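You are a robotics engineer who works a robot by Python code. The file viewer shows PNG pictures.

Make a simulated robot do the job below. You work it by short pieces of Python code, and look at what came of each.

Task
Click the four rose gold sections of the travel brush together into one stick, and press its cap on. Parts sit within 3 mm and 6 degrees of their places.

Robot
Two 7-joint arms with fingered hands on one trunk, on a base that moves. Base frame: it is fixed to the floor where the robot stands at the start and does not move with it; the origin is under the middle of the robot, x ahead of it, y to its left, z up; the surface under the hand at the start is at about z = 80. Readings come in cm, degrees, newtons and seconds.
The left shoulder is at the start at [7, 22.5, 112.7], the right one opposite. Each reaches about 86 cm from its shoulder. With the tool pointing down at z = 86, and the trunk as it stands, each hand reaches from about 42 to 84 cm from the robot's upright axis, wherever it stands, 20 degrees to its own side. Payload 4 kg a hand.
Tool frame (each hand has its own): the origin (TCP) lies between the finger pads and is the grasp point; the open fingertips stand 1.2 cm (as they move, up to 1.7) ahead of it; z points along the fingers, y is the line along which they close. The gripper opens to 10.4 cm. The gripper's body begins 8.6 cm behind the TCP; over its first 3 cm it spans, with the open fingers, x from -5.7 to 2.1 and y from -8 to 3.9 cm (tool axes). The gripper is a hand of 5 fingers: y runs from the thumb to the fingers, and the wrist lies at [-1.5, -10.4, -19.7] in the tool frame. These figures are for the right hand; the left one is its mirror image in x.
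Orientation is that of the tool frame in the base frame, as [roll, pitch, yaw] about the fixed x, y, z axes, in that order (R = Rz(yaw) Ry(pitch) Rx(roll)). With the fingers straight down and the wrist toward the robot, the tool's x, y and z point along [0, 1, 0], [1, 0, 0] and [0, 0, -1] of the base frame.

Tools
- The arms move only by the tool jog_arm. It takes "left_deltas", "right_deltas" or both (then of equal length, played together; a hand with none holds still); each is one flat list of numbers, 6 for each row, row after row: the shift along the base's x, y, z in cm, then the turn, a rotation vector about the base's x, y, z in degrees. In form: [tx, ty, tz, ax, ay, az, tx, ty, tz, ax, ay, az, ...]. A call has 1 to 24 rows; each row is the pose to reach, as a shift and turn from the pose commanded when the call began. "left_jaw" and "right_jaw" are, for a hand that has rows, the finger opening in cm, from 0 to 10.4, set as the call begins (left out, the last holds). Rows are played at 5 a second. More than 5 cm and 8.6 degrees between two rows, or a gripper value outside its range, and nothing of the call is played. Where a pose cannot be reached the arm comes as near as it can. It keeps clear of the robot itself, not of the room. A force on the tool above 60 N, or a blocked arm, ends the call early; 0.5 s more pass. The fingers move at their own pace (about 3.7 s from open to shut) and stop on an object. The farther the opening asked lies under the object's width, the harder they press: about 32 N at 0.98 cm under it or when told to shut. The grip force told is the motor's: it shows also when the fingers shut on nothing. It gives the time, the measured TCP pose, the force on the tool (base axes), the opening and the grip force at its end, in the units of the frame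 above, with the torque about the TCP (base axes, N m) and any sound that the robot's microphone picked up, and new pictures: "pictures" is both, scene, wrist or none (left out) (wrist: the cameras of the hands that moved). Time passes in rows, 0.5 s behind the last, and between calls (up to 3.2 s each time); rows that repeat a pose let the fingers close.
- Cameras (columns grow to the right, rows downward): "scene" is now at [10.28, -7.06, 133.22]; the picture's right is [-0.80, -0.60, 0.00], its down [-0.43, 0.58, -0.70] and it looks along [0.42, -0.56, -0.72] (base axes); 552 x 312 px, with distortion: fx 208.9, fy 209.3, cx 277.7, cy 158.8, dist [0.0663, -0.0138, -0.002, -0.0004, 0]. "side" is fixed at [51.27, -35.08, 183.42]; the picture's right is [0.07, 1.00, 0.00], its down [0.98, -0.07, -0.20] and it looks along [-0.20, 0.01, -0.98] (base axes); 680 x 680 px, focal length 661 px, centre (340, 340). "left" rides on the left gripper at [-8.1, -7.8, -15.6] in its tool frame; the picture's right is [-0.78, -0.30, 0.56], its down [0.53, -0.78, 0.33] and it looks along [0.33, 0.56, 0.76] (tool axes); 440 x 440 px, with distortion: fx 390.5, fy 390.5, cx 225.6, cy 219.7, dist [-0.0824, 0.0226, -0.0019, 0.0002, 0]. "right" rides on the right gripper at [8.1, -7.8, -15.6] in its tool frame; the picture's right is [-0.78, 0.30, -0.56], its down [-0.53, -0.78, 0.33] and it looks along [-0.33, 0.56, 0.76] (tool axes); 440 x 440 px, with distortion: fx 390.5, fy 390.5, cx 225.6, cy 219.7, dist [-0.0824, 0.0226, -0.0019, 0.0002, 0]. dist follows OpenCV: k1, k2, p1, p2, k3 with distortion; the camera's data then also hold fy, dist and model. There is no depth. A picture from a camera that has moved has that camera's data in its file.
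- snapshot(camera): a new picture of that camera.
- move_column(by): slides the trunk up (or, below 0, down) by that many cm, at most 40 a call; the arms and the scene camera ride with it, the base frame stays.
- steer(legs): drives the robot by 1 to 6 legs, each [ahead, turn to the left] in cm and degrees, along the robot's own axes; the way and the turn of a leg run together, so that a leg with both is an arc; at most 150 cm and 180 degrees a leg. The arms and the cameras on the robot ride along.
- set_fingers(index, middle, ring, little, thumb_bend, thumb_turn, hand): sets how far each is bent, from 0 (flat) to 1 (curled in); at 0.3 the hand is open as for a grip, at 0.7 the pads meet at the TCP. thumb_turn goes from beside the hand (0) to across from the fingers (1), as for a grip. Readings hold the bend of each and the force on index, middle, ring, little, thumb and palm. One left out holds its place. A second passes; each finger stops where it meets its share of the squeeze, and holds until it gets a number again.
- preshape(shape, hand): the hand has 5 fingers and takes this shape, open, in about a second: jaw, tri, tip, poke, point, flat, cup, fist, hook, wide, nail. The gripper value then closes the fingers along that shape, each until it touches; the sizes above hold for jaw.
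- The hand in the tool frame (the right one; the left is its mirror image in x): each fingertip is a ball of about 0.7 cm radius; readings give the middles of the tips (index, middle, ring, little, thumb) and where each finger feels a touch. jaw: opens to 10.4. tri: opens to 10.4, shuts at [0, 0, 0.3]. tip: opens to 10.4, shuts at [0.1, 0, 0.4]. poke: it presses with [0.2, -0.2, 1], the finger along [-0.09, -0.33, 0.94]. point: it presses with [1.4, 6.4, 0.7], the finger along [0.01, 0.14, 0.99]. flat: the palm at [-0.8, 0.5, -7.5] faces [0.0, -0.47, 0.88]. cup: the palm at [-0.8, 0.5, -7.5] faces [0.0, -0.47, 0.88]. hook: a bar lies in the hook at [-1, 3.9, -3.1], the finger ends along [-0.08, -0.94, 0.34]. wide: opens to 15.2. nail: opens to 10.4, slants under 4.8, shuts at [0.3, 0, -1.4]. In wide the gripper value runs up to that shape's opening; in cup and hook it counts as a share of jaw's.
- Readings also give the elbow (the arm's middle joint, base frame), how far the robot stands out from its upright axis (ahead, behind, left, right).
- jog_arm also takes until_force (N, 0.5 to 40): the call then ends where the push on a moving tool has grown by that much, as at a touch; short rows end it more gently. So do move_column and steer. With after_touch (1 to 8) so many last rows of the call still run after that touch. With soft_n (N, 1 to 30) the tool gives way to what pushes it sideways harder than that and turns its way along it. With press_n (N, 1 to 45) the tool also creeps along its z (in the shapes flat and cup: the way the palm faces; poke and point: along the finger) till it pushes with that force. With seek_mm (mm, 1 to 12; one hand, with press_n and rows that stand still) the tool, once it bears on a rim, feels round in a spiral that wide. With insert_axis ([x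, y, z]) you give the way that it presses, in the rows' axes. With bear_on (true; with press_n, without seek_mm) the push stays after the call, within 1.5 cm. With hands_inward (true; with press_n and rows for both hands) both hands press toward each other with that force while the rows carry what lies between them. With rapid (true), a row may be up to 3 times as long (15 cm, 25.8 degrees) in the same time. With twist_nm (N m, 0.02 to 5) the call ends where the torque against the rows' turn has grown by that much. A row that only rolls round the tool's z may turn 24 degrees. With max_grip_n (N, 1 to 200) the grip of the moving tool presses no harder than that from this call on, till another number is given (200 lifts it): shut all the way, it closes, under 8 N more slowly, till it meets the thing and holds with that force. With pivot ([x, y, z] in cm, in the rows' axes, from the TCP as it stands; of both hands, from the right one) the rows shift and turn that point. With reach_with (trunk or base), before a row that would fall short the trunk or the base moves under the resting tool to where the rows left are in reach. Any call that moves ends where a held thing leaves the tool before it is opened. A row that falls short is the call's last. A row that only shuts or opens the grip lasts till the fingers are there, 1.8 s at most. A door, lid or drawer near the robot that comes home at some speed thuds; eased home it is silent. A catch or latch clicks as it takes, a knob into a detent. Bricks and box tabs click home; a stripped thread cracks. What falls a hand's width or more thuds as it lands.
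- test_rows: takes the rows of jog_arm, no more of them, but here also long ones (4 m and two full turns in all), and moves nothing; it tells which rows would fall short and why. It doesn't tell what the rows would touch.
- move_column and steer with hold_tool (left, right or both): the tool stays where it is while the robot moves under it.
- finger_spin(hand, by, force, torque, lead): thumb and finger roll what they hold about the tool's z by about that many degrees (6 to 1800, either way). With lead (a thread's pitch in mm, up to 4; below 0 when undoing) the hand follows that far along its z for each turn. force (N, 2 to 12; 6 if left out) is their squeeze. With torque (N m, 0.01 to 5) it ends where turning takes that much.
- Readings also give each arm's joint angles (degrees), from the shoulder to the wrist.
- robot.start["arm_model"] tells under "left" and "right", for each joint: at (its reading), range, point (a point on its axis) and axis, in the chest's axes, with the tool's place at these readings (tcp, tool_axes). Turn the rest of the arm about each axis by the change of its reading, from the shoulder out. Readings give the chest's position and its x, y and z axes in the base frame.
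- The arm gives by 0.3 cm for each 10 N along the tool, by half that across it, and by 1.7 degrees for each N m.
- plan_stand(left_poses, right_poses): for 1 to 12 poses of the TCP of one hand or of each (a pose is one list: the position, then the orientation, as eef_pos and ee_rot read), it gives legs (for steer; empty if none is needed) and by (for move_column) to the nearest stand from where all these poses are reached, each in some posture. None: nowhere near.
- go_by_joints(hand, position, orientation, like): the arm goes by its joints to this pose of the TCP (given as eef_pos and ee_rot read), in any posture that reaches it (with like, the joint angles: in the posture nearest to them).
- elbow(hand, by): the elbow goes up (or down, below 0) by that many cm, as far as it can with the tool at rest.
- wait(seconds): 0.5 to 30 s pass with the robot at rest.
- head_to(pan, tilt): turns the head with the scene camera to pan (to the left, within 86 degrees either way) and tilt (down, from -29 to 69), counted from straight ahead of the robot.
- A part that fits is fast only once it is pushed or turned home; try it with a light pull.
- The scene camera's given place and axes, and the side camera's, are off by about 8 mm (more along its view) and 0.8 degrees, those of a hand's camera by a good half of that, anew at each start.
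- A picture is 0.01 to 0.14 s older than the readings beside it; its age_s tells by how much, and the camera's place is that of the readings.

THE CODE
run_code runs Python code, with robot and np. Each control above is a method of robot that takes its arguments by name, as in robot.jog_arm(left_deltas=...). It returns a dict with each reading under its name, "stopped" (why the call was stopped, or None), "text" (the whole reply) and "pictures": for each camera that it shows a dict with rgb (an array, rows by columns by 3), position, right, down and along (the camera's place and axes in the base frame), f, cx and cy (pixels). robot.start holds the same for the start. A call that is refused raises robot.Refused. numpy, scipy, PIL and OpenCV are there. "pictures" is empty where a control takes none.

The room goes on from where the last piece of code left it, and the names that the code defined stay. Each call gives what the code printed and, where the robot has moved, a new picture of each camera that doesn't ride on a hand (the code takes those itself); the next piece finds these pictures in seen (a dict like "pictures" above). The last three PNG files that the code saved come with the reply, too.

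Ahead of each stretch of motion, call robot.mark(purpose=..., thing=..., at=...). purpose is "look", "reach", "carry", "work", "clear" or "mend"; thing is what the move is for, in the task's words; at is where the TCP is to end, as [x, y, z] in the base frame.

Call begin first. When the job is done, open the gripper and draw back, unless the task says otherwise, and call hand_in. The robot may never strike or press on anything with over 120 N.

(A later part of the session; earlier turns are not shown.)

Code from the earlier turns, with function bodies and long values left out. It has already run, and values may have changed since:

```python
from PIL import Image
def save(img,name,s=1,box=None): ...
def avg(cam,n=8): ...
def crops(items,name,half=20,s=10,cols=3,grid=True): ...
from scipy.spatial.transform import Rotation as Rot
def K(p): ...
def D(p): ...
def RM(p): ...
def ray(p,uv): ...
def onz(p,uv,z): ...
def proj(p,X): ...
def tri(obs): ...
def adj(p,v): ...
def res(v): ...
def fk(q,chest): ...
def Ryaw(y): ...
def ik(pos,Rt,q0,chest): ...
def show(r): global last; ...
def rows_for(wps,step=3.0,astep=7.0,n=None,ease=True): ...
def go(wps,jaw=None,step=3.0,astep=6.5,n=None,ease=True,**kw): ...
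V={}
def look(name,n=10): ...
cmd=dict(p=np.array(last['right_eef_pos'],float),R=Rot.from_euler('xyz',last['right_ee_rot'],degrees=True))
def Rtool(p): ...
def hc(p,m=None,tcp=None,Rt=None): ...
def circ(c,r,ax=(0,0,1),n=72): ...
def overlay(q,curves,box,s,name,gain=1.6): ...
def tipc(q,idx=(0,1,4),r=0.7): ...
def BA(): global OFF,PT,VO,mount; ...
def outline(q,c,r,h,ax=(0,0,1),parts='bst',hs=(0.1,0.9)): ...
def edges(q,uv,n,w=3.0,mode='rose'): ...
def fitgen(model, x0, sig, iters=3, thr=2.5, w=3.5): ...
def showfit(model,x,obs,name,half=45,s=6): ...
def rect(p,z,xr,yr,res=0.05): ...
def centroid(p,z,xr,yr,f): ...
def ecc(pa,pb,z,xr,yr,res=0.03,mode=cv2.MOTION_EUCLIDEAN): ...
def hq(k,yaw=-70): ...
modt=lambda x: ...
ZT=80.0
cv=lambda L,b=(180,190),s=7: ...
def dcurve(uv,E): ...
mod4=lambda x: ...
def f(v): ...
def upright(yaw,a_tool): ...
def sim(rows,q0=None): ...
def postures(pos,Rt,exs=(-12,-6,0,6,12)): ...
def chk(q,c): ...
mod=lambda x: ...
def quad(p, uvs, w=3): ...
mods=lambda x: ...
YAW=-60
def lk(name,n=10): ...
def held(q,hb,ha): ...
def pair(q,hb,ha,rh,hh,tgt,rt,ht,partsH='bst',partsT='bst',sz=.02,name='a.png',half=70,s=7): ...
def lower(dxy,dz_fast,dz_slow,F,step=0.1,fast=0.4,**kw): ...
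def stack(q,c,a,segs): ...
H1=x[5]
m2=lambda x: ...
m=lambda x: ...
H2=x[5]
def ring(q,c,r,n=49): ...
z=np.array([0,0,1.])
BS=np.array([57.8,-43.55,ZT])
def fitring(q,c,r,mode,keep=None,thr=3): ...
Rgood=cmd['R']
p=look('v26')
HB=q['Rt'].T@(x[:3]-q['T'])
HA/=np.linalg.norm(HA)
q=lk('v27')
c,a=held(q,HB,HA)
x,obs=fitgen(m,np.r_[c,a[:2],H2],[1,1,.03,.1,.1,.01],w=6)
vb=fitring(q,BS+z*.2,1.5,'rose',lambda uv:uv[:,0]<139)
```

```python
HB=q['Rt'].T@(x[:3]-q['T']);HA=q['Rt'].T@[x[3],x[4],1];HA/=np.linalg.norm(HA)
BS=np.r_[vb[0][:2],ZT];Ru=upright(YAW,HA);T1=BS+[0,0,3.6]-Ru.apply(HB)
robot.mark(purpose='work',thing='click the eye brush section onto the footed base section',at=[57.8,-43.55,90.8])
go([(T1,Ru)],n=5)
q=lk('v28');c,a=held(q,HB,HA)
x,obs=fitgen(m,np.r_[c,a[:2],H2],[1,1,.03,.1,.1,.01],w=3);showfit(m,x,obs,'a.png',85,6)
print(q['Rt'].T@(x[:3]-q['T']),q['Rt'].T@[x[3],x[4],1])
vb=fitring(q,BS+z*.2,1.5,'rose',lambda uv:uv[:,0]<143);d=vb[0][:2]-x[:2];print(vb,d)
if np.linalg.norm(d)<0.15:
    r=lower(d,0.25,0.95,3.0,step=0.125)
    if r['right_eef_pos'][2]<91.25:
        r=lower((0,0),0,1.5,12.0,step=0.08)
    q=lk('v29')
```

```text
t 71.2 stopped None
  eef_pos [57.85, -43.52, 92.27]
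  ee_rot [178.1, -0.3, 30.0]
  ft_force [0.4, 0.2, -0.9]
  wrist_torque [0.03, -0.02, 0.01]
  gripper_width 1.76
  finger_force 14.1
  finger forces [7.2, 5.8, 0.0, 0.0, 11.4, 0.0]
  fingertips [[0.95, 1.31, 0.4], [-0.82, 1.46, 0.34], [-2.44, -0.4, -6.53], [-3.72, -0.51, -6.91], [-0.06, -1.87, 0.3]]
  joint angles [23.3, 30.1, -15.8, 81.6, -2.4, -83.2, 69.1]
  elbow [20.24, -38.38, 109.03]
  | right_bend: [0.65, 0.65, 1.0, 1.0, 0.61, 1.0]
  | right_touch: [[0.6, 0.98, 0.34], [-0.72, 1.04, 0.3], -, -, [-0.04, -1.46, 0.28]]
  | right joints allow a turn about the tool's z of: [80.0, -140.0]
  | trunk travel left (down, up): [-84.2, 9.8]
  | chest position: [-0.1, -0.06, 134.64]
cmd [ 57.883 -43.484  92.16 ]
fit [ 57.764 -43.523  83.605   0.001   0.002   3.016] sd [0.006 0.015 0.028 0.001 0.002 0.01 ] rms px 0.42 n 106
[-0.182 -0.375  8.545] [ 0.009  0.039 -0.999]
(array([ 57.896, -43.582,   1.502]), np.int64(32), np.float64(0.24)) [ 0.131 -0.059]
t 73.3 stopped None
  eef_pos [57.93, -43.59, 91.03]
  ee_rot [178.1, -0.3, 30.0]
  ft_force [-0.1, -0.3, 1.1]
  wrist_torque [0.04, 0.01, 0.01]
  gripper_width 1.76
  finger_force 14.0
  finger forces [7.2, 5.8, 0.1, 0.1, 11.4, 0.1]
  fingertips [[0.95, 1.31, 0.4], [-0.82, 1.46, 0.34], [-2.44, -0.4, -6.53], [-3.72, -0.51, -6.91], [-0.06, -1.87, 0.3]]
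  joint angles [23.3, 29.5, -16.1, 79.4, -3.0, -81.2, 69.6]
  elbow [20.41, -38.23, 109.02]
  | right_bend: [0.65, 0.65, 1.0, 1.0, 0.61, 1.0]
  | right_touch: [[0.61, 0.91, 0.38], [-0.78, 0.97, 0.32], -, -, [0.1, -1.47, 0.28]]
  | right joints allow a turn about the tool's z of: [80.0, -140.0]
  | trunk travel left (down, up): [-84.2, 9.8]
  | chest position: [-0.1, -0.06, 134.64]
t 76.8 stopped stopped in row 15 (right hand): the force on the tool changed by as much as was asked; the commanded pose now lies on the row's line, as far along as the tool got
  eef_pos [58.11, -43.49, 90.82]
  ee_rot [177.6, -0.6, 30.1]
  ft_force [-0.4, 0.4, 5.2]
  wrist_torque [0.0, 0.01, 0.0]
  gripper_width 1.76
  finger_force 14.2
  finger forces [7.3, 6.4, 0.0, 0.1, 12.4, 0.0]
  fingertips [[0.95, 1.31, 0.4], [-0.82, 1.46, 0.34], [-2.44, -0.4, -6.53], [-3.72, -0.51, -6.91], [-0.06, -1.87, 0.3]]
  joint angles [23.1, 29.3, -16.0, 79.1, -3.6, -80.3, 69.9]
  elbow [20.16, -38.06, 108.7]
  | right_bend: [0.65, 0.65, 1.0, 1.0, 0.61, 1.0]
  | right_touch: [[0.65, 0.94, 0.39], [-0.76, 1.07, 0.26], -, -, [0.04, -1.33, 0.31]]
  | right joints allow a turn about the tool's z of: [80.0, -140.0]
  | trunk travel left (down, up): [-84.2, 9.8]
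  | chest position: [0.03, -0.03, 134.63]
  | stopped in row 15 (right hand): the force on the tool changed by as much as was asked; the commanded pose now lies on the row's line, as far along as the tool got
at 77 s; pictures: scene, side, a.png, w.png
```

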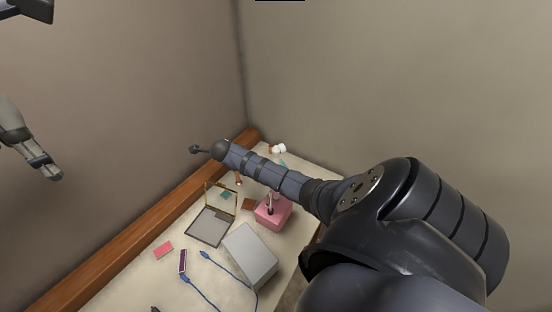

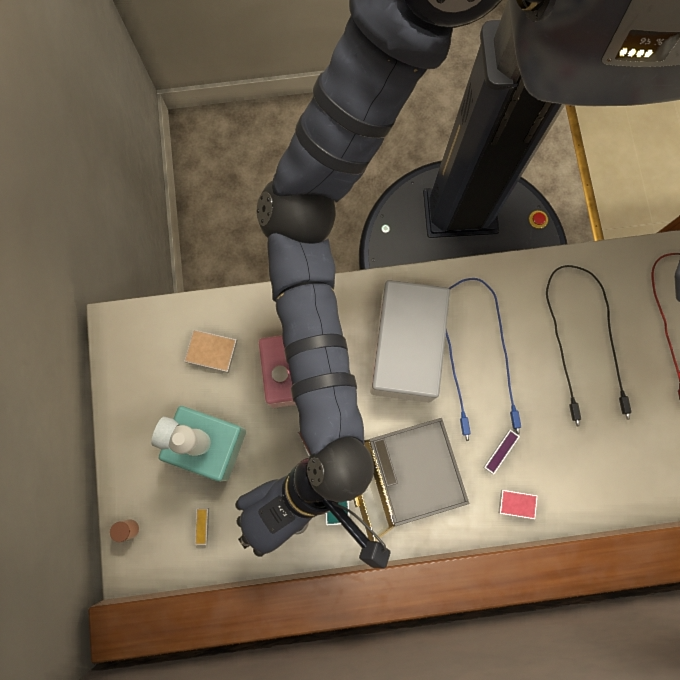

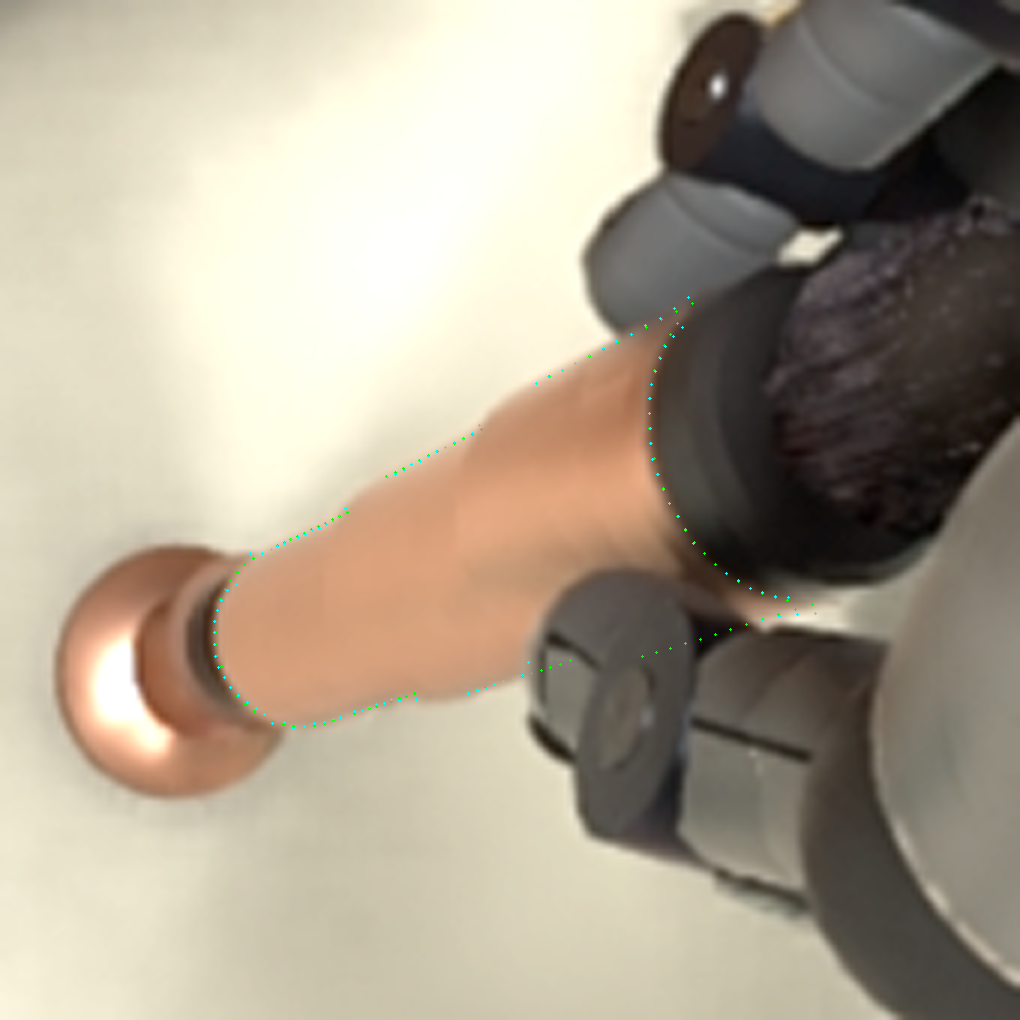

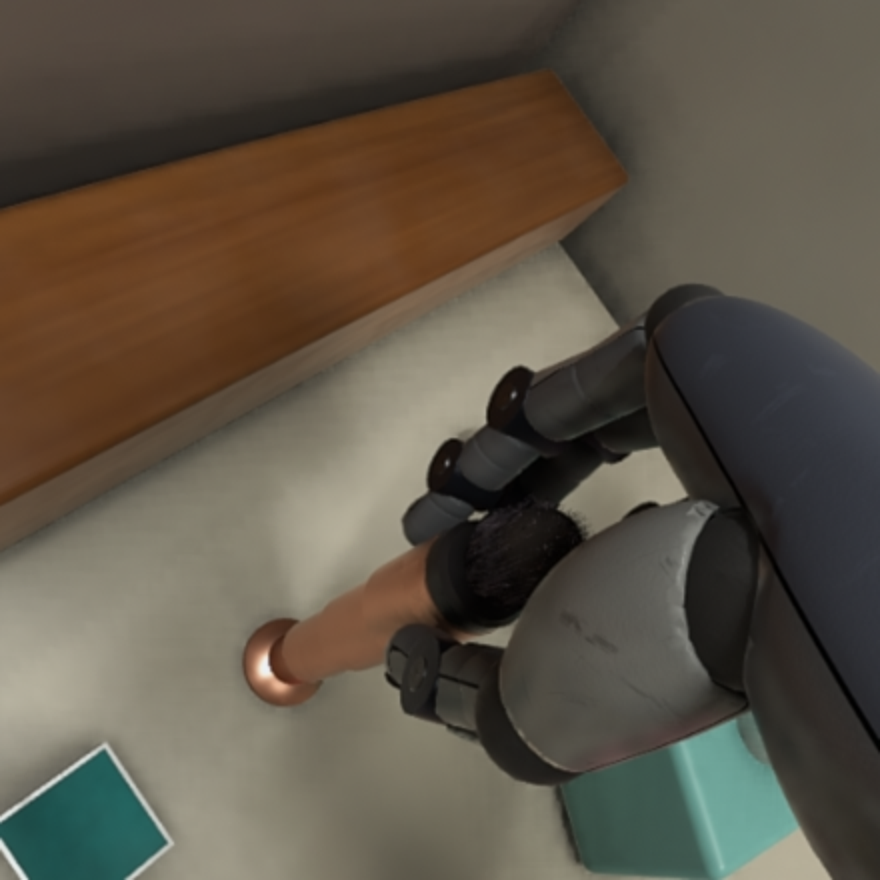

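```python
p=V['v29'];q=hc(p,tcp=np.array([58.1,-43.52,90.85]));c,a=held(q,HB,HA)
x,obs=fitgen(m,np.r_[c+[-.2,.1,0],a[:2]+[.02,-.01],H2],[1,1,.05,.1,.1,.01],w=4)
vb=fitring(q,BS+z*.2,1.5,'rose',lambda uv:uv[:,0]<146);print(vb,vb[0][:2]-x[:2]);print(q['Rt'].T@(x[:3]-q['T']))
cmd['p']=q['T'].copy();cmd['R']=Rot.from_matrix(q['Rt'])
lean=np.clip(x[3:5]*8.2,-.25,.25);print('top offset',lean)
rows=[]
for i in range(1,9):
    u=i/8;rows.append([-lean[0]*min(1,2*u)-0.12*u,-lean[1]*min(1,2*u),-1.45*u,0,0,0])
rows+=[rows[-1]]*2
r=robot.jog_arm(right_deltas=[float(v) for v in np.ravel(rows)],until_force=22);show(r)
p=look('v30',4)
if not r['stopped']:
    F=r['right_mean force'][2] if 'right_mean force' in r else r['right_ft_force'][2]
    up=float(np.clip((F-2)/12.5,0,1.6));cmd['p']=cmd['p']+rows[-1][:3]
    go([(cmd['p']+[0.12,0,up],cmd['R'])],n=3)
save(p['rgb'],'a.png',2)
p=look('v31')
```

```text
fit [ 57.833 -43.492  82.299   0.016  -0.01    3.016] sd [0.015 0.065 0.047 0.002 0.008 0.01 ] rms px 0.63 n 86
(array([ 57.802, -43.484,   1.494]), np.int64(27), np.float64(0.16)) [-0.031  0.008]
[-0.316 -0.506  8.534]
top offset [ 0.134 -0.081]
t 79.0 stopped None
  eef_pos [57.9, -43.56, 90.08]
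  ee_rot [177.5, -0.6, 29.9]
  ft_force [0.9, -0.1, 14.7]
  wrist_torque [-0.01, 0.0, 0.04]
  gripper_width 1.77
  finger_force 13.9
  finger forces [8.7, 6.6, 0.0, 0.0, 12.8, 0.1]
  fingertips [[0.95, 1.31, 0.4], [-1.05, 1.34, 0.3], [-2.44, -0.4, -6.53], [-3.72, -0.51, -6.91], [-0.02, -1.78, 0.3]]
  joint angles [22.7, 28.8, -16.1, 78.1, -4.1, -79.3, 70.3]
  elbow [19.98, -37.94, 108.69]
  | right_mean force: [-0.03, -0.52, 14.09]
  | right_bend: [0.65, 0.65, 1.0, 1.0, 0.61, 1.0]
  | right_touch: [[0.5, 0.91, 0.39], [-0.85, 0.97, 0.28], -, -, [-0.01, -1.32, 0.27]]
  | right joints allow a turn about the tool's z of: [80.0, -140.0]
  | trunk travel left (down, up): [-84.2, 9.8]
  | chest position: [-0.06, 0.14, 134.66]
t 80.1 stopped None
  eef_pos [57.93, -43.42, 90.19]
  ee_rot [178.0, -0.3, 30.0]
  ft_force [0.9, -0.3, 2.2]
  wrist_torque [-0.02, 0.02, 0.02]
  gripper_width 1.72
  finger_force 14.0
  finger forces [8.2, 5.7, 0.0, 0.0, 11.5, 0.1]
  fingertips [[0.95, 1.31, 0.4], [-1.05, 1.5, 0.26], [-2.44, -0.4, -6.53], [-3.72, -0.51, -6.91], [-0.02, -1.78, 0.3]]
  joint angles [22.7, 28.9, -16.0, 78.8, -3.9, -80.2, 69.9]
  elbow [19.95, -38.07, 108.71]
  | right_bend: [0.65, 0.65, 1.0, 1.0, 0.62, 1.0]
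  | right_touch: [[0.7, 0.94, 0.34], [-0.78, 0.99, 0.23], -, -, [0.06, -1.33, 0.35]]
  | right joints allow a turn about the tool's z of: [80.0, -140.0]
  | trunk travel left (down, up): [-84.2, 9.8]
  | chest position: [-0.01, 0.0, 134.73]
cmd [ 57.966 -43.439  90.367]
at 80 s; pictures: scene, side, a.png, w.png
```

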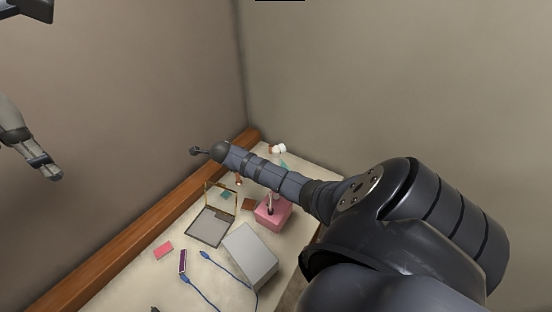

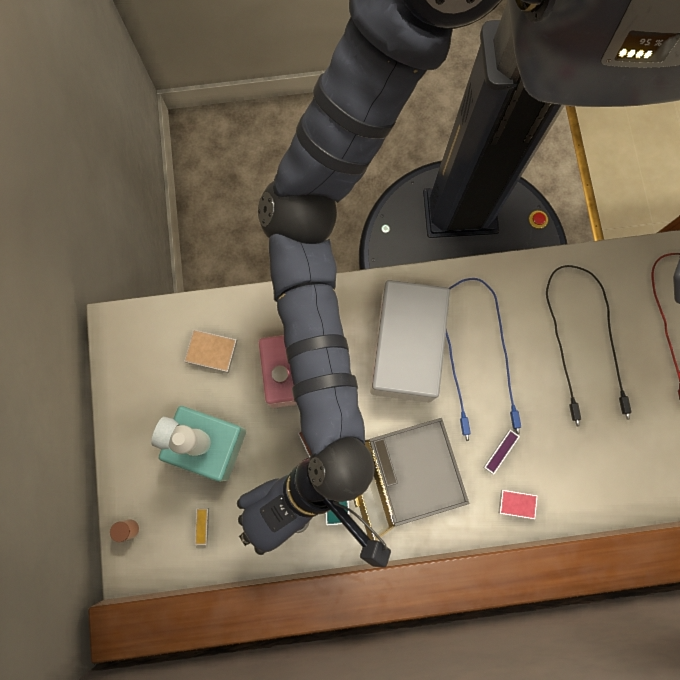

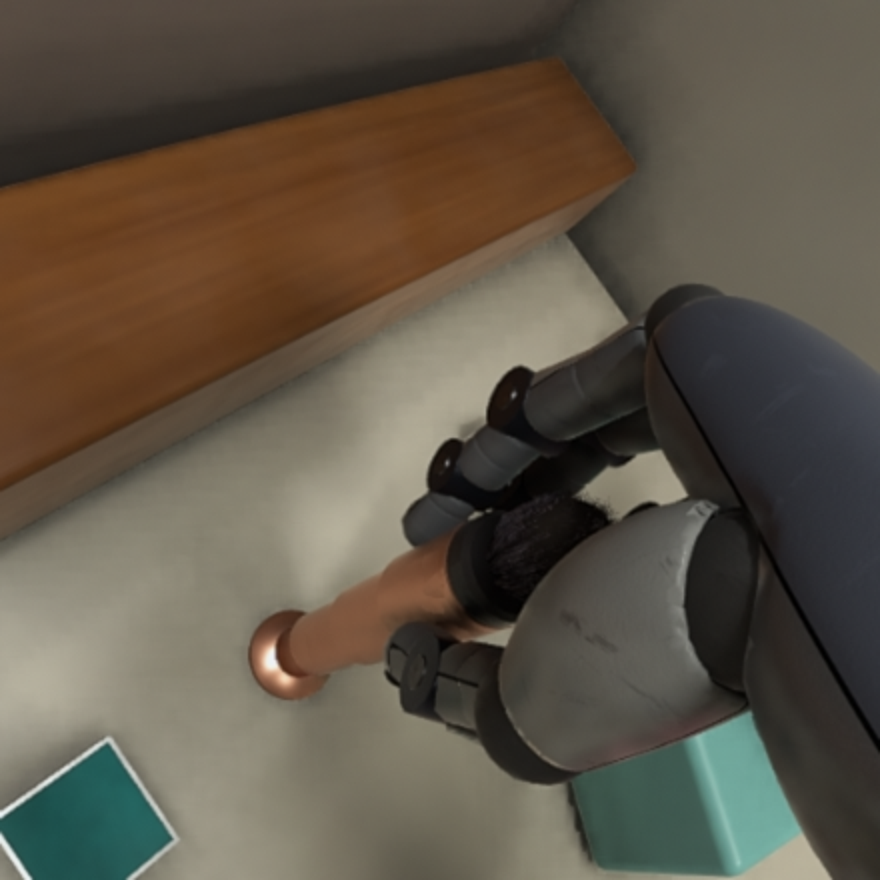

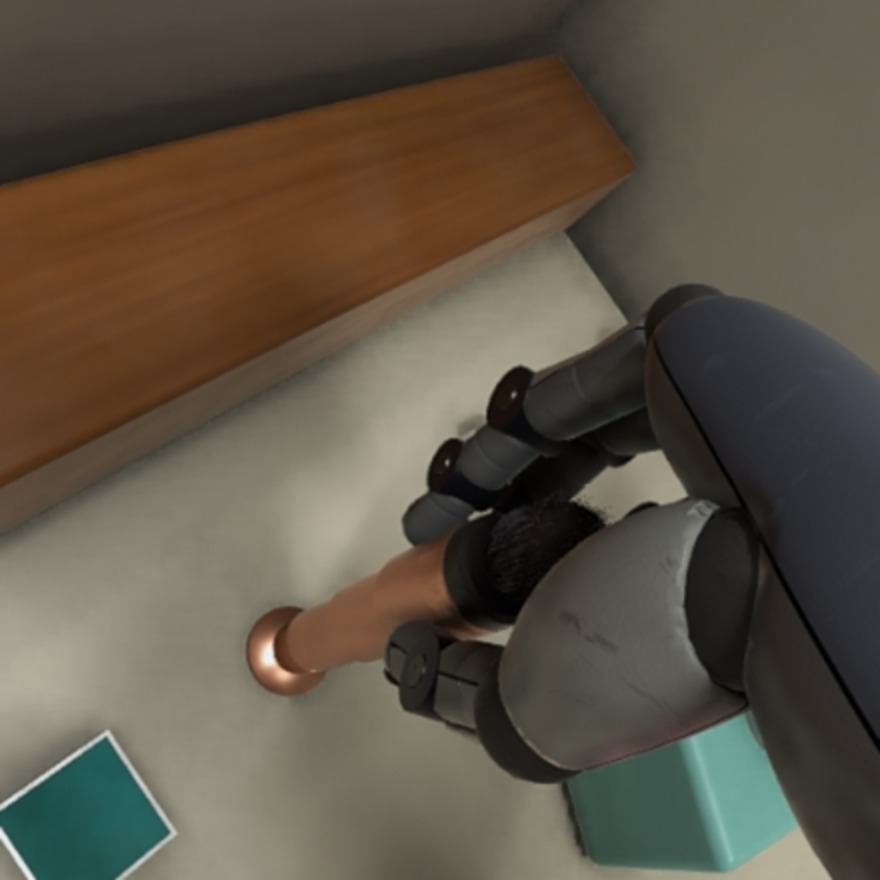

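```python
cmd['p']=np.array([57.94,-43.46,90.2])
r=robot.jog_arm(right_deltas=[0.]*6*2,right_jaw=0.8,max_grip_n=20);show(r)
p=look('v32');q=hc(p,tcp=cmd['p']);cmd['R']=Rot.from_matrix(q['Rt'])
vb=fitring(q,BS+z*.2,1.5,'rose',lambda uv:uv[:,0]<148);print(vb)
def lean_fit(q,foot):
    mm=lambda x:stack(q,x[:3],(x[3],x[4],1),[(0.975,H2),(1.125,H1),(1.275,3.173)])
    x,obs=fitgen(mm,np.r_[foot,82.36,0,0],[.02,.02,.05,.05,.05],w=5);showfit(mm,x,obs,'a.png',85,6);return x
x=lean_fit(q,vb[0][:2])
ims=[]
for k in ['v28','v26','v24','v32']:
    ims.append(overlay(V[k],[],(112,300,162,355),7,None,1.3))
Image.fromarray(np.hstack(ims)).save('b.png')
```

```text
t 80.7 stopped None
  eef_pos [57.92, -43.42, 90.16]
  ee_rot [178.0, -0.2, 30.0]
  ft_force [0.1, -0.3, 2.3]
  wrist_torque [-0.03, -0.01, -0.01]
  gripper_width 1.75
  finger_force 19.8
  finger forces [9.3, 7.8, 0.0, 0.0, 16.7, 0.1]
  fingertips [[1.03, 1.25, 0.37], [-1.05, 1.5, 0.26], [-2.44, -0.4, -6.53], [-3.72, -0.51, -6.91], [-0.02, -1.78, 0.3]]
  joint angles [22.8, 28.9, -16.0, 78.6, -3.9, -80.3, 69.9]
  elbow [20.03, -38.0, 108.46]
  | right_mean force: [0.5, -0.45, 2.18]
  | right_bend: [0.66, 0.65, 1.0, 1.0, 0.62, 1.0]
  | right_touch: [[0.78, 0.9, 0.27], [-0.86, 1.08, 0.28], -, -, [0.03, -1.32, 0.26]]
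  | right joints allow a turn about the tool's z of: [80.0, -140.0]
  | trunk travel left (down, up): [-84.2, 9.8]
  | chest position: [-0.02, 0.0, 134.74]
(array([ 57.849, -43.492,   1.496]), np.int64(27), np.float64(0.17))
fit [ 57.867 -43.528  82.369  -0.008  -0.003] sd [0.012 0.039 0.045 0.002 0.005] rms px 0.44 n 87
at 81 s; pictures: scene, side, w.png, a.png, b.png
```

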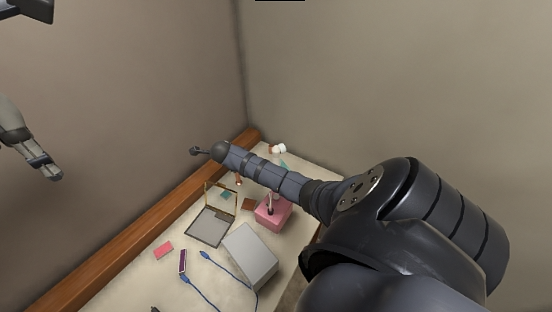

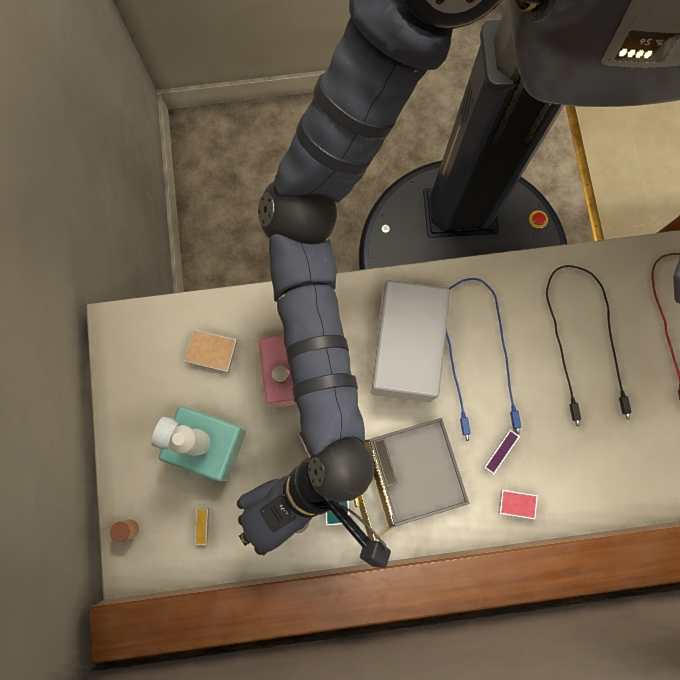

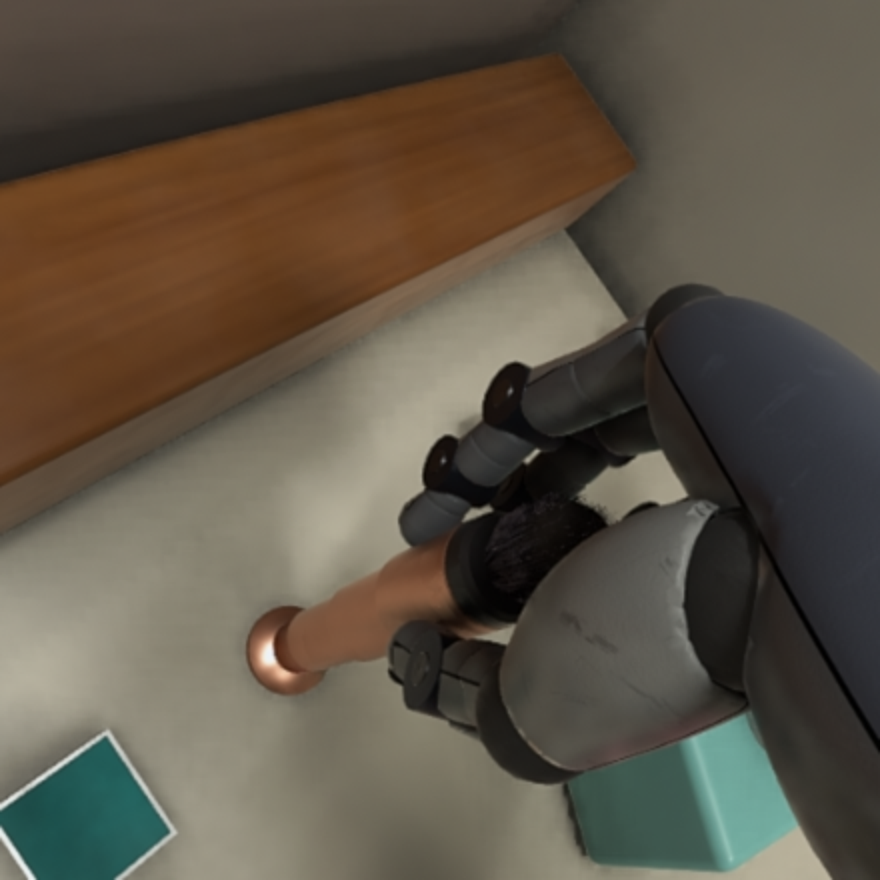

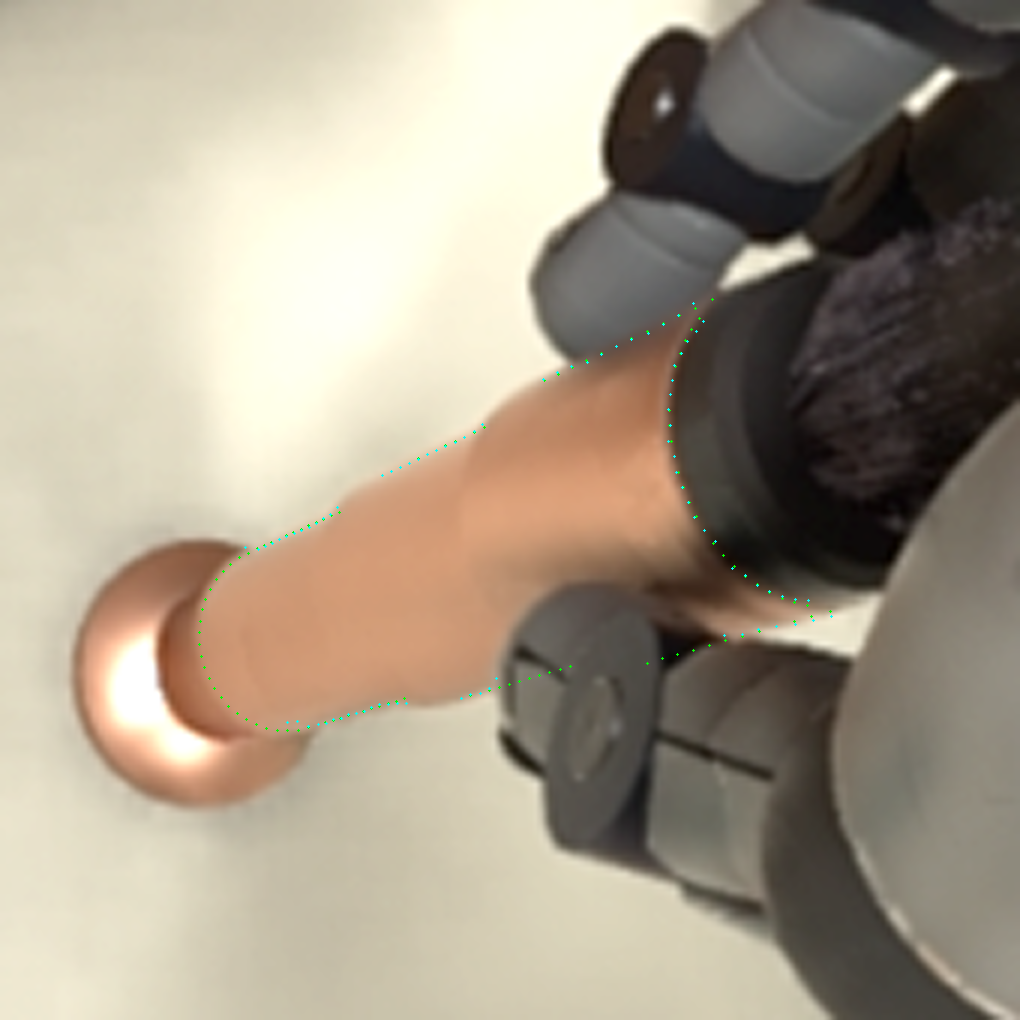

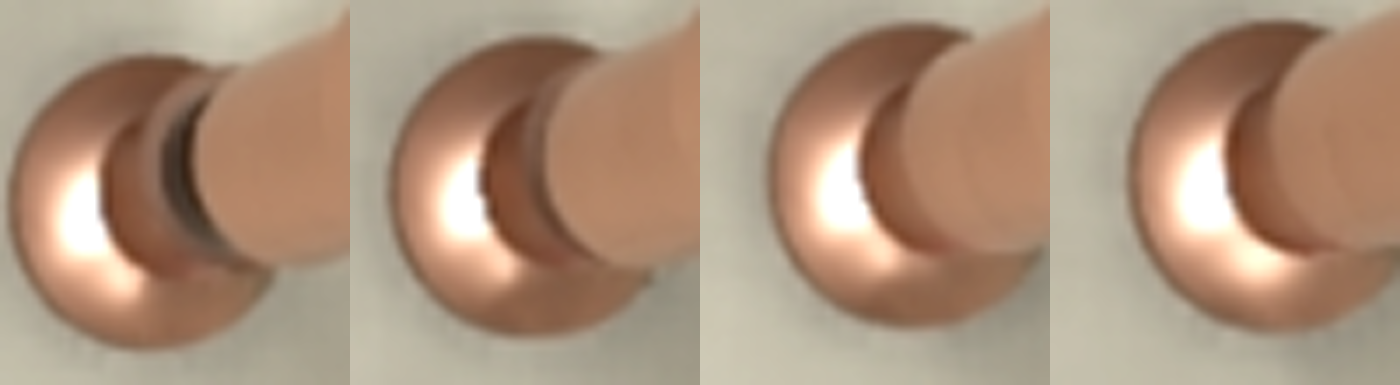

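```python
def press(dz,dx=-0.08,dy=0.0,n=8,back=True):
    rows=[[dx*i/n,dy*i/n,-dz*i/n,0,0,0] for i in range(1,n+1)];rows+=[rows[-1]]*2
    r=robot.jog_arm(right_deltas=[float(v) for v in np.ravel(rows)],until_force=35);show(r)
    if not r['stopped']:
        cmd['p']=cmd['p']+rows[-1][:3]
        F=r['right_mean force'][2]
        if back: go([(cmd['p']+[-dx,-dy,float(np.clip((F-1.5)/12.3,0,dz))],cmd['R'])],n=3)
    return r
r=press(1.6)
p=look('v33');q=hc(p)
vb=fitring(q,BS+z*.2,1.5,'rose',lambda uv:uv[:,0]<148);print(vb)
x=lean_fit(q,vb[0][:2])
```

```text
t 82.9 stopped None
  eef_pos [58.03, -43.37, 89.89]
  ee_rot [177.2, -1.0, 29.9]
  ft_force [-0.6, 0.1, 20.0]
  wrist_torque [0.01, -0.02, -0.01]
  gripper_width 1.89
  finger_force 20.0
  finger forces [11.4, 12.5, 0.0, 0.1, 21.0, 0.0]
  fingertips [[1.03, 1.25, 0.37], [-0.87, 1.49, 0.22], [-2.44, -0.4, -6.53], [-3.72, -0.51, -6.91], [0.07, -1.81, 0.18]]
  joint angles [22.6, 28.5, -16.0, 77.6, -4.7, -78.6, 70.7]
  elbow [19.87, -38.05, 108.37]
  | right_mean force: [-0.3, -0.02, 20.12]
  | right_bend: [0.66, 0.66, 1.0, 1.0, 0.62, 1.0]
  | right_touch: [[0.78, 0.88, 0.27], [-0.62, 1.14, 0.27], -, -, [0.01, -1.29, 0.25]]
  | right joints allow a turn about the tool's z of: [70.0, -130.0]
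  | trunk travel left (down, up): [-84.2, 9.8]
  | chest position: [-0.32, 0.21, 134.7]
t 83.8 stopped None
  eef_pos [57.94, -43.47, 90.06]
  ee_rot [177.8, -0.2, 29.9]
  ft_force [0.4, -0.5, 1.0]
  wrist_torque [-0.03, 0.0, -0.01]
  gripper_width 1.88
  finger_force 20.1
  finger forces [10.3, 10.0, 0.0, 0.1, 17.4, 0.1]
  fingertips [[1.03, 1.25, 0.37], [-0.92, 1.48, 0.22], [-2.44, -0.4, -6.53], [-3.72, -0.51, -6.91], [0.07, -1.81, 0.18]]
  joint angles [22.7, 28.6, -15.8, 78.5, -4.2, -80.0, 69.9]
  elbow [19.87, -38.05, 108.37]
  | right_bend: [0.66, 0.65, 1.0, 1.0, 0.62, 1.0]
  | right_touch: [[0.8, 1.0, 0.3], [-0.67, 1.09, 0.19], -, -, [0.01, -1.38, 0.19]]
  | right joints allow a turn about the tool's z of: [80.0, -140.0]
  | trunk travel left (down, up): [-84.2, 9.8]
  | chest position: [0.06, -0.08, 134.76]
cmd [ 57.94  -43.46   90.114]
(array([ 57.834, -43.504,   1.489]), np.int64(26), np.float64(0.18))
fit [ 57.846 -43.51   82.368  -0.003  -0.004] sd [0.007 0.02  0.044 0.001 0.004] rms px 0.46 n 86
at 84 s; pictures: scene, side, w.png, a.png
```

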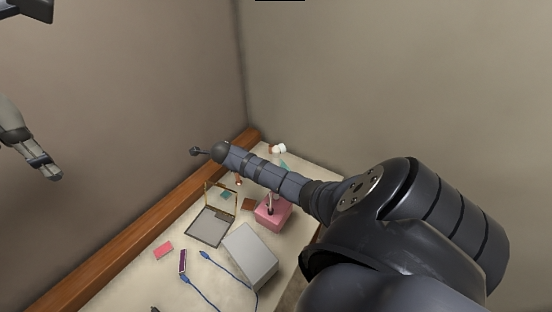

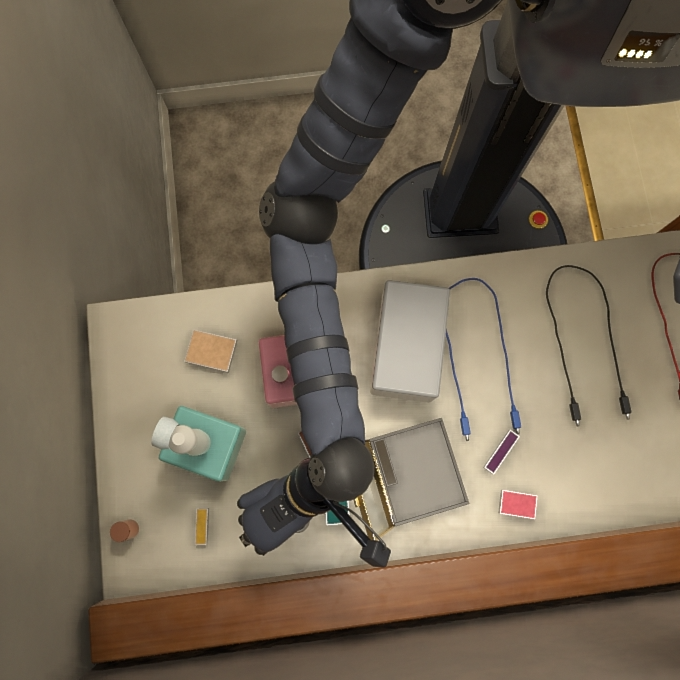

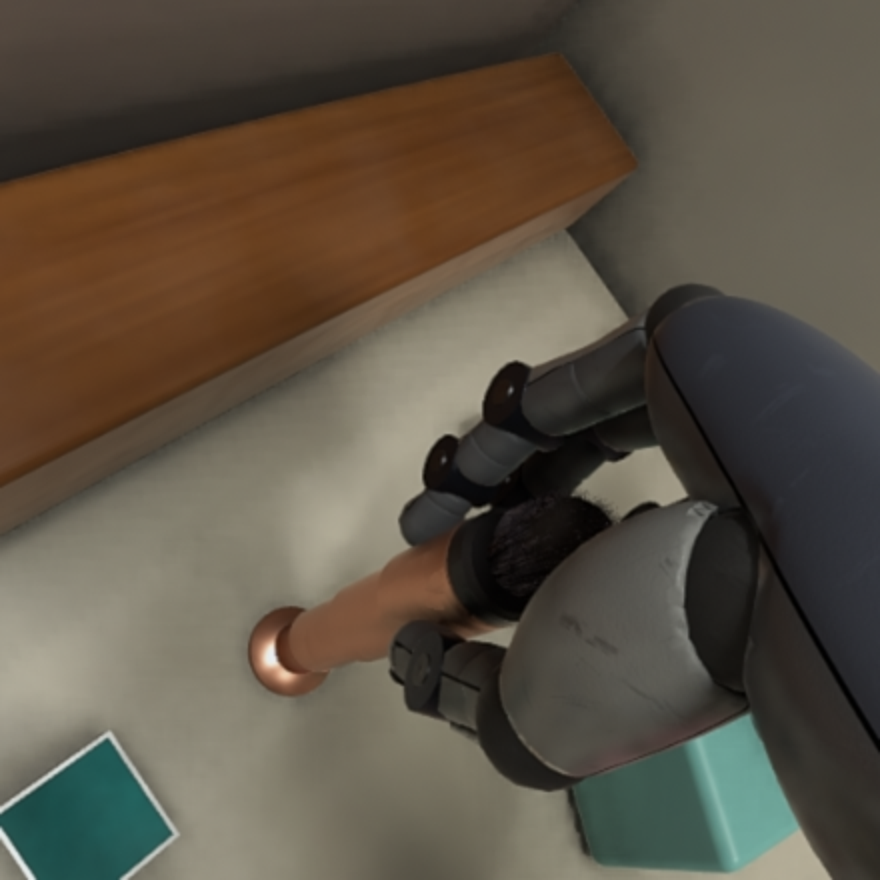

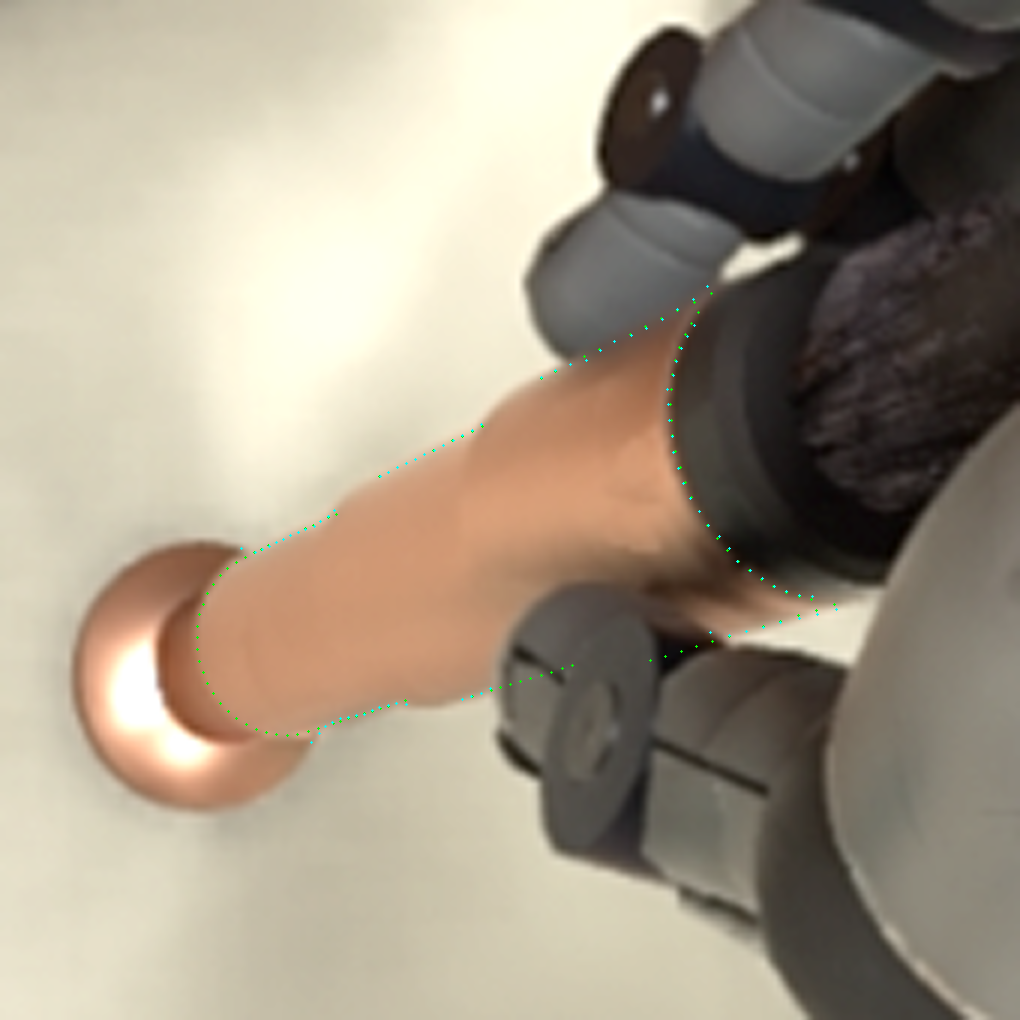

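```python
cmd['R']=Rot.from_matrix(q['Rt'])
HB=q['Rt'].T@(x[:3]-q['T']);HA=q['Rt'].T@[x[3],x[4],1];HA/=np.linalg.norm(HA)
robot.mark(purpose='work',thing='light pull on the base joint',at=[57.94,-43.46,91.3])
go([(cmd['p']+[0,0,1.2],cmd['R'])],n=4)
q=lk('v34');c,a=held(q,HB,HA)
x,obs=fitgen(m,np.r_[c,a[:2],H2],[1,1,.03,.1,.1,.01],w=4);showfit(m,x,obs,'a.png',85,6)
print(q['Rt'].T@(x[:3]-q['T']),q['Rt'].T@[x[3],x[4],1])
vb=fitring(q,BS+z*.2,1.5,'rose',lambda uv:uv[:,0]<146);print(vb,vb[0][:2]-x[:2])
```

```text
t 84.8 stopped None
  eef_pos [57.9, -43.46, 91.21]
  ee_rot [178.0, -0.3, 30.0]
  ft_force [0.6, -0.6, 0.0]
  wrist_torque [0.03, 0.02, -0.01]
  gripper_width 1.86
  finger_force 19.7
  finger forces [9.8, 9.4, 0.0, 0.0, 16.9, 0.1]
  fingertips [[1.03, 1.25, 0.37], [-0.92, 1.48, 0.22], [-2.44, -0.4, -6.53], [-3.72, -0.51, -6.91], [0.07, -1.81, 0.18]]
  joint angles [22.8, 29.1, -15.3, 80.3, -3.7, -81.7, 69.1]
  elbow [20.18, -38.04, 109.0]
  | right_bend: [0.66, 0.65, 1.0, 1.0, 0.62, 1.0]
  | right_touch: [[0.82, 1.01, 0.28], [-0.7, 1.12, 0.22], -, -, [0.0, -1.24, 0.2]]
  | right joints allow a turn about the tool's z of: [80.0, -140.0]
  | trunk travel left (down, up): [-84.2, 9.8]
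  | chest position: [0.09, -0.09, 134.79]
cmd [ 57.94  -43.46   91.314]
fit [ 57.802 -43.336  83.616   0.004  -0.024   3.015] sd [0.006 0.015 0.027 0.001 0.002 0.01 ] rms px 0.44 n 107
[-0.09  -0.473  7.685] [-0.004  0.061 -0.998]
(array([ 57.762, -43.398,   1.504]), np.int64(31), np.float64(0.23)) [-0.04  -0.062]
at 85 s; pictures: scene, side, w.png, a.png
```

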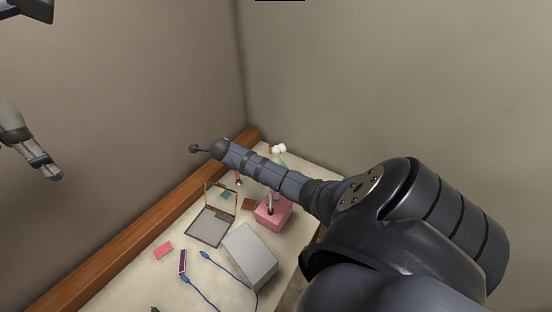

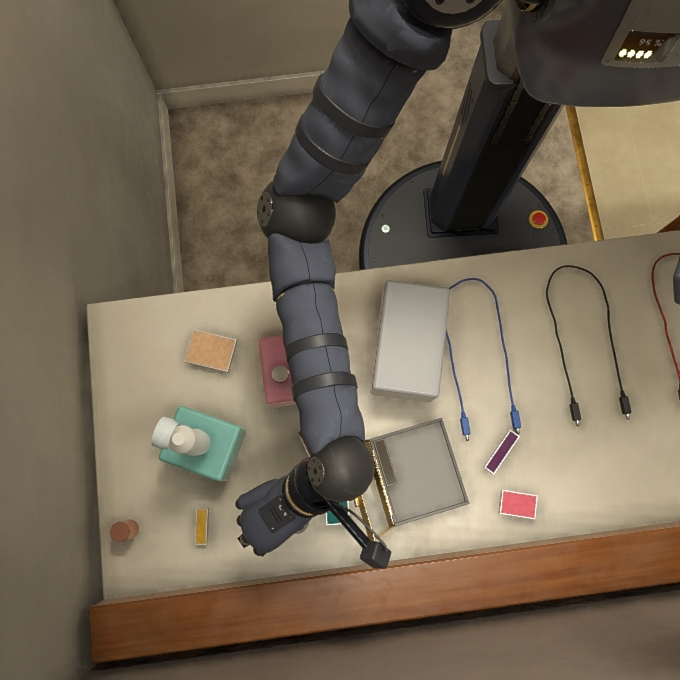

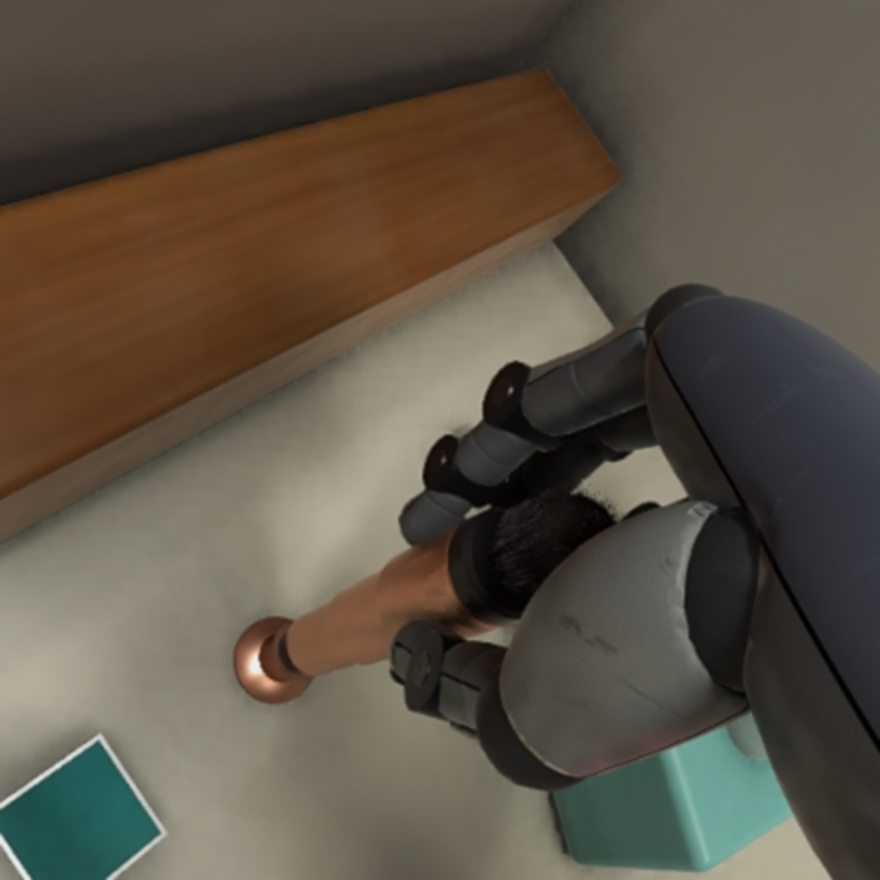

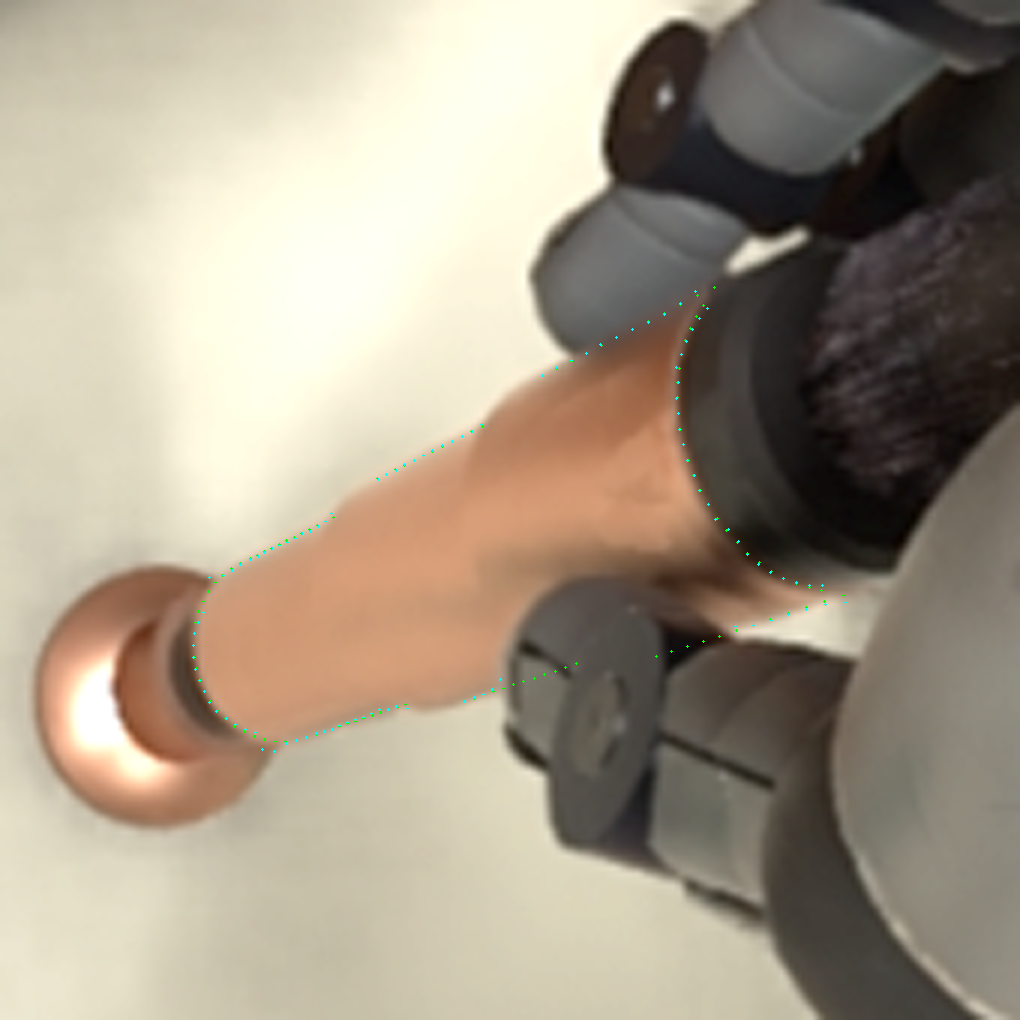

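```python
HB=q['Rt'].T@(x[:3]-q['T']);HA=q['Rt'].T@[x[3],x[4],1];HA/=np.linalg.norm(HA)
BS=np.r_[vb[0][:2],ZT];Ru=upright(YAW,HA)
robot.mark(purpose='mend',thing='base joint that did not catch: lift clear',at=[57.8,-43.4,95.2])
go([(BS+[0,0,7.5]-Ru.apply(HB),Ru)],n=5)
q=lk('v35');c,a=held(q,HB,HA)
x,obs=fitgen(m,np.r_[c,a[:2],H2],[1,1,.03,.1,.1,.01],w=4);showfit(m,x,obs,'b.png',100,5)
HB=q['Rt'].T@(x[:3]-q['T']);HA=q['Rt'].T@[x[3],x[4],1];HA/=np.linalg.norm(HA);print(HB,HA)
vb=fitring(q,BS+z*.2,1.5,'rose',lambda uv:uv[:,0]<135);print(vb,vb[0][:2]-x[:2])
overlay(q,[],(95,305,165,365),12,'a.png',1.4);
```

```text
t 86.3 stopped None
  eef_pos [57.82, -43.41, 95.12]
  ee_rot [176.8, 0.0, 29.9]
  ft_force [0.4, -0.4, -1.0]
  wrist_torque [0.04, -0.01, -0.02]
  gripper_width 1.86
  finger_force 20.0
  finger forces [9.9, 9.4, 0.0, 0.0, 17.0, 0.1]
  fingertips [[1.03, 1.25, 0.37], [-0.92, 1.48, 0.22], [-2.44, -0.4, -6.53], [-3.72, -0.51, -6.91], [0.07, -1.81, 0.18]]
  joint angles [23.9, 30.1, -14.6, 85.6, -3.5, -87.4, 67.2]
  elbow [20.36, -38.72, 109.18]
  | right_bend: [0.66, 0.65, 1.0, 1.0, 0.62, 1.0]
  | right_touch: [[0.78, 0.95, 0.34], [-0.71, 1.11, 0.17], -, -, [-0.06, -1.36, 0.15]]
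  | right joints allow a turn about the tool's z of: [90.0, -150.0]
  | trunk travel left (down, up): [-84.2, 9.8]
  | chest position: [0.08, -0.09, 134.79]
cmd [ 57.871 -43.34   95.199]
fit [ 57.754 -43.416  87.462   0.001  -0.002   3.014] sd [0.007 0.02  0.043 0.001 0.002 0.01 ] rms px 0.4 n 110
[-0.107 -0.464  7.724] [-0.004  0.063 -0.998]
(array([ 57.758, -43.457,   1.505]), np.int64(37), np.float64(0.22)) [ 0.005 -0.042]
at 86 s; pictures: scene, side, w.png, b.png, a.png
```

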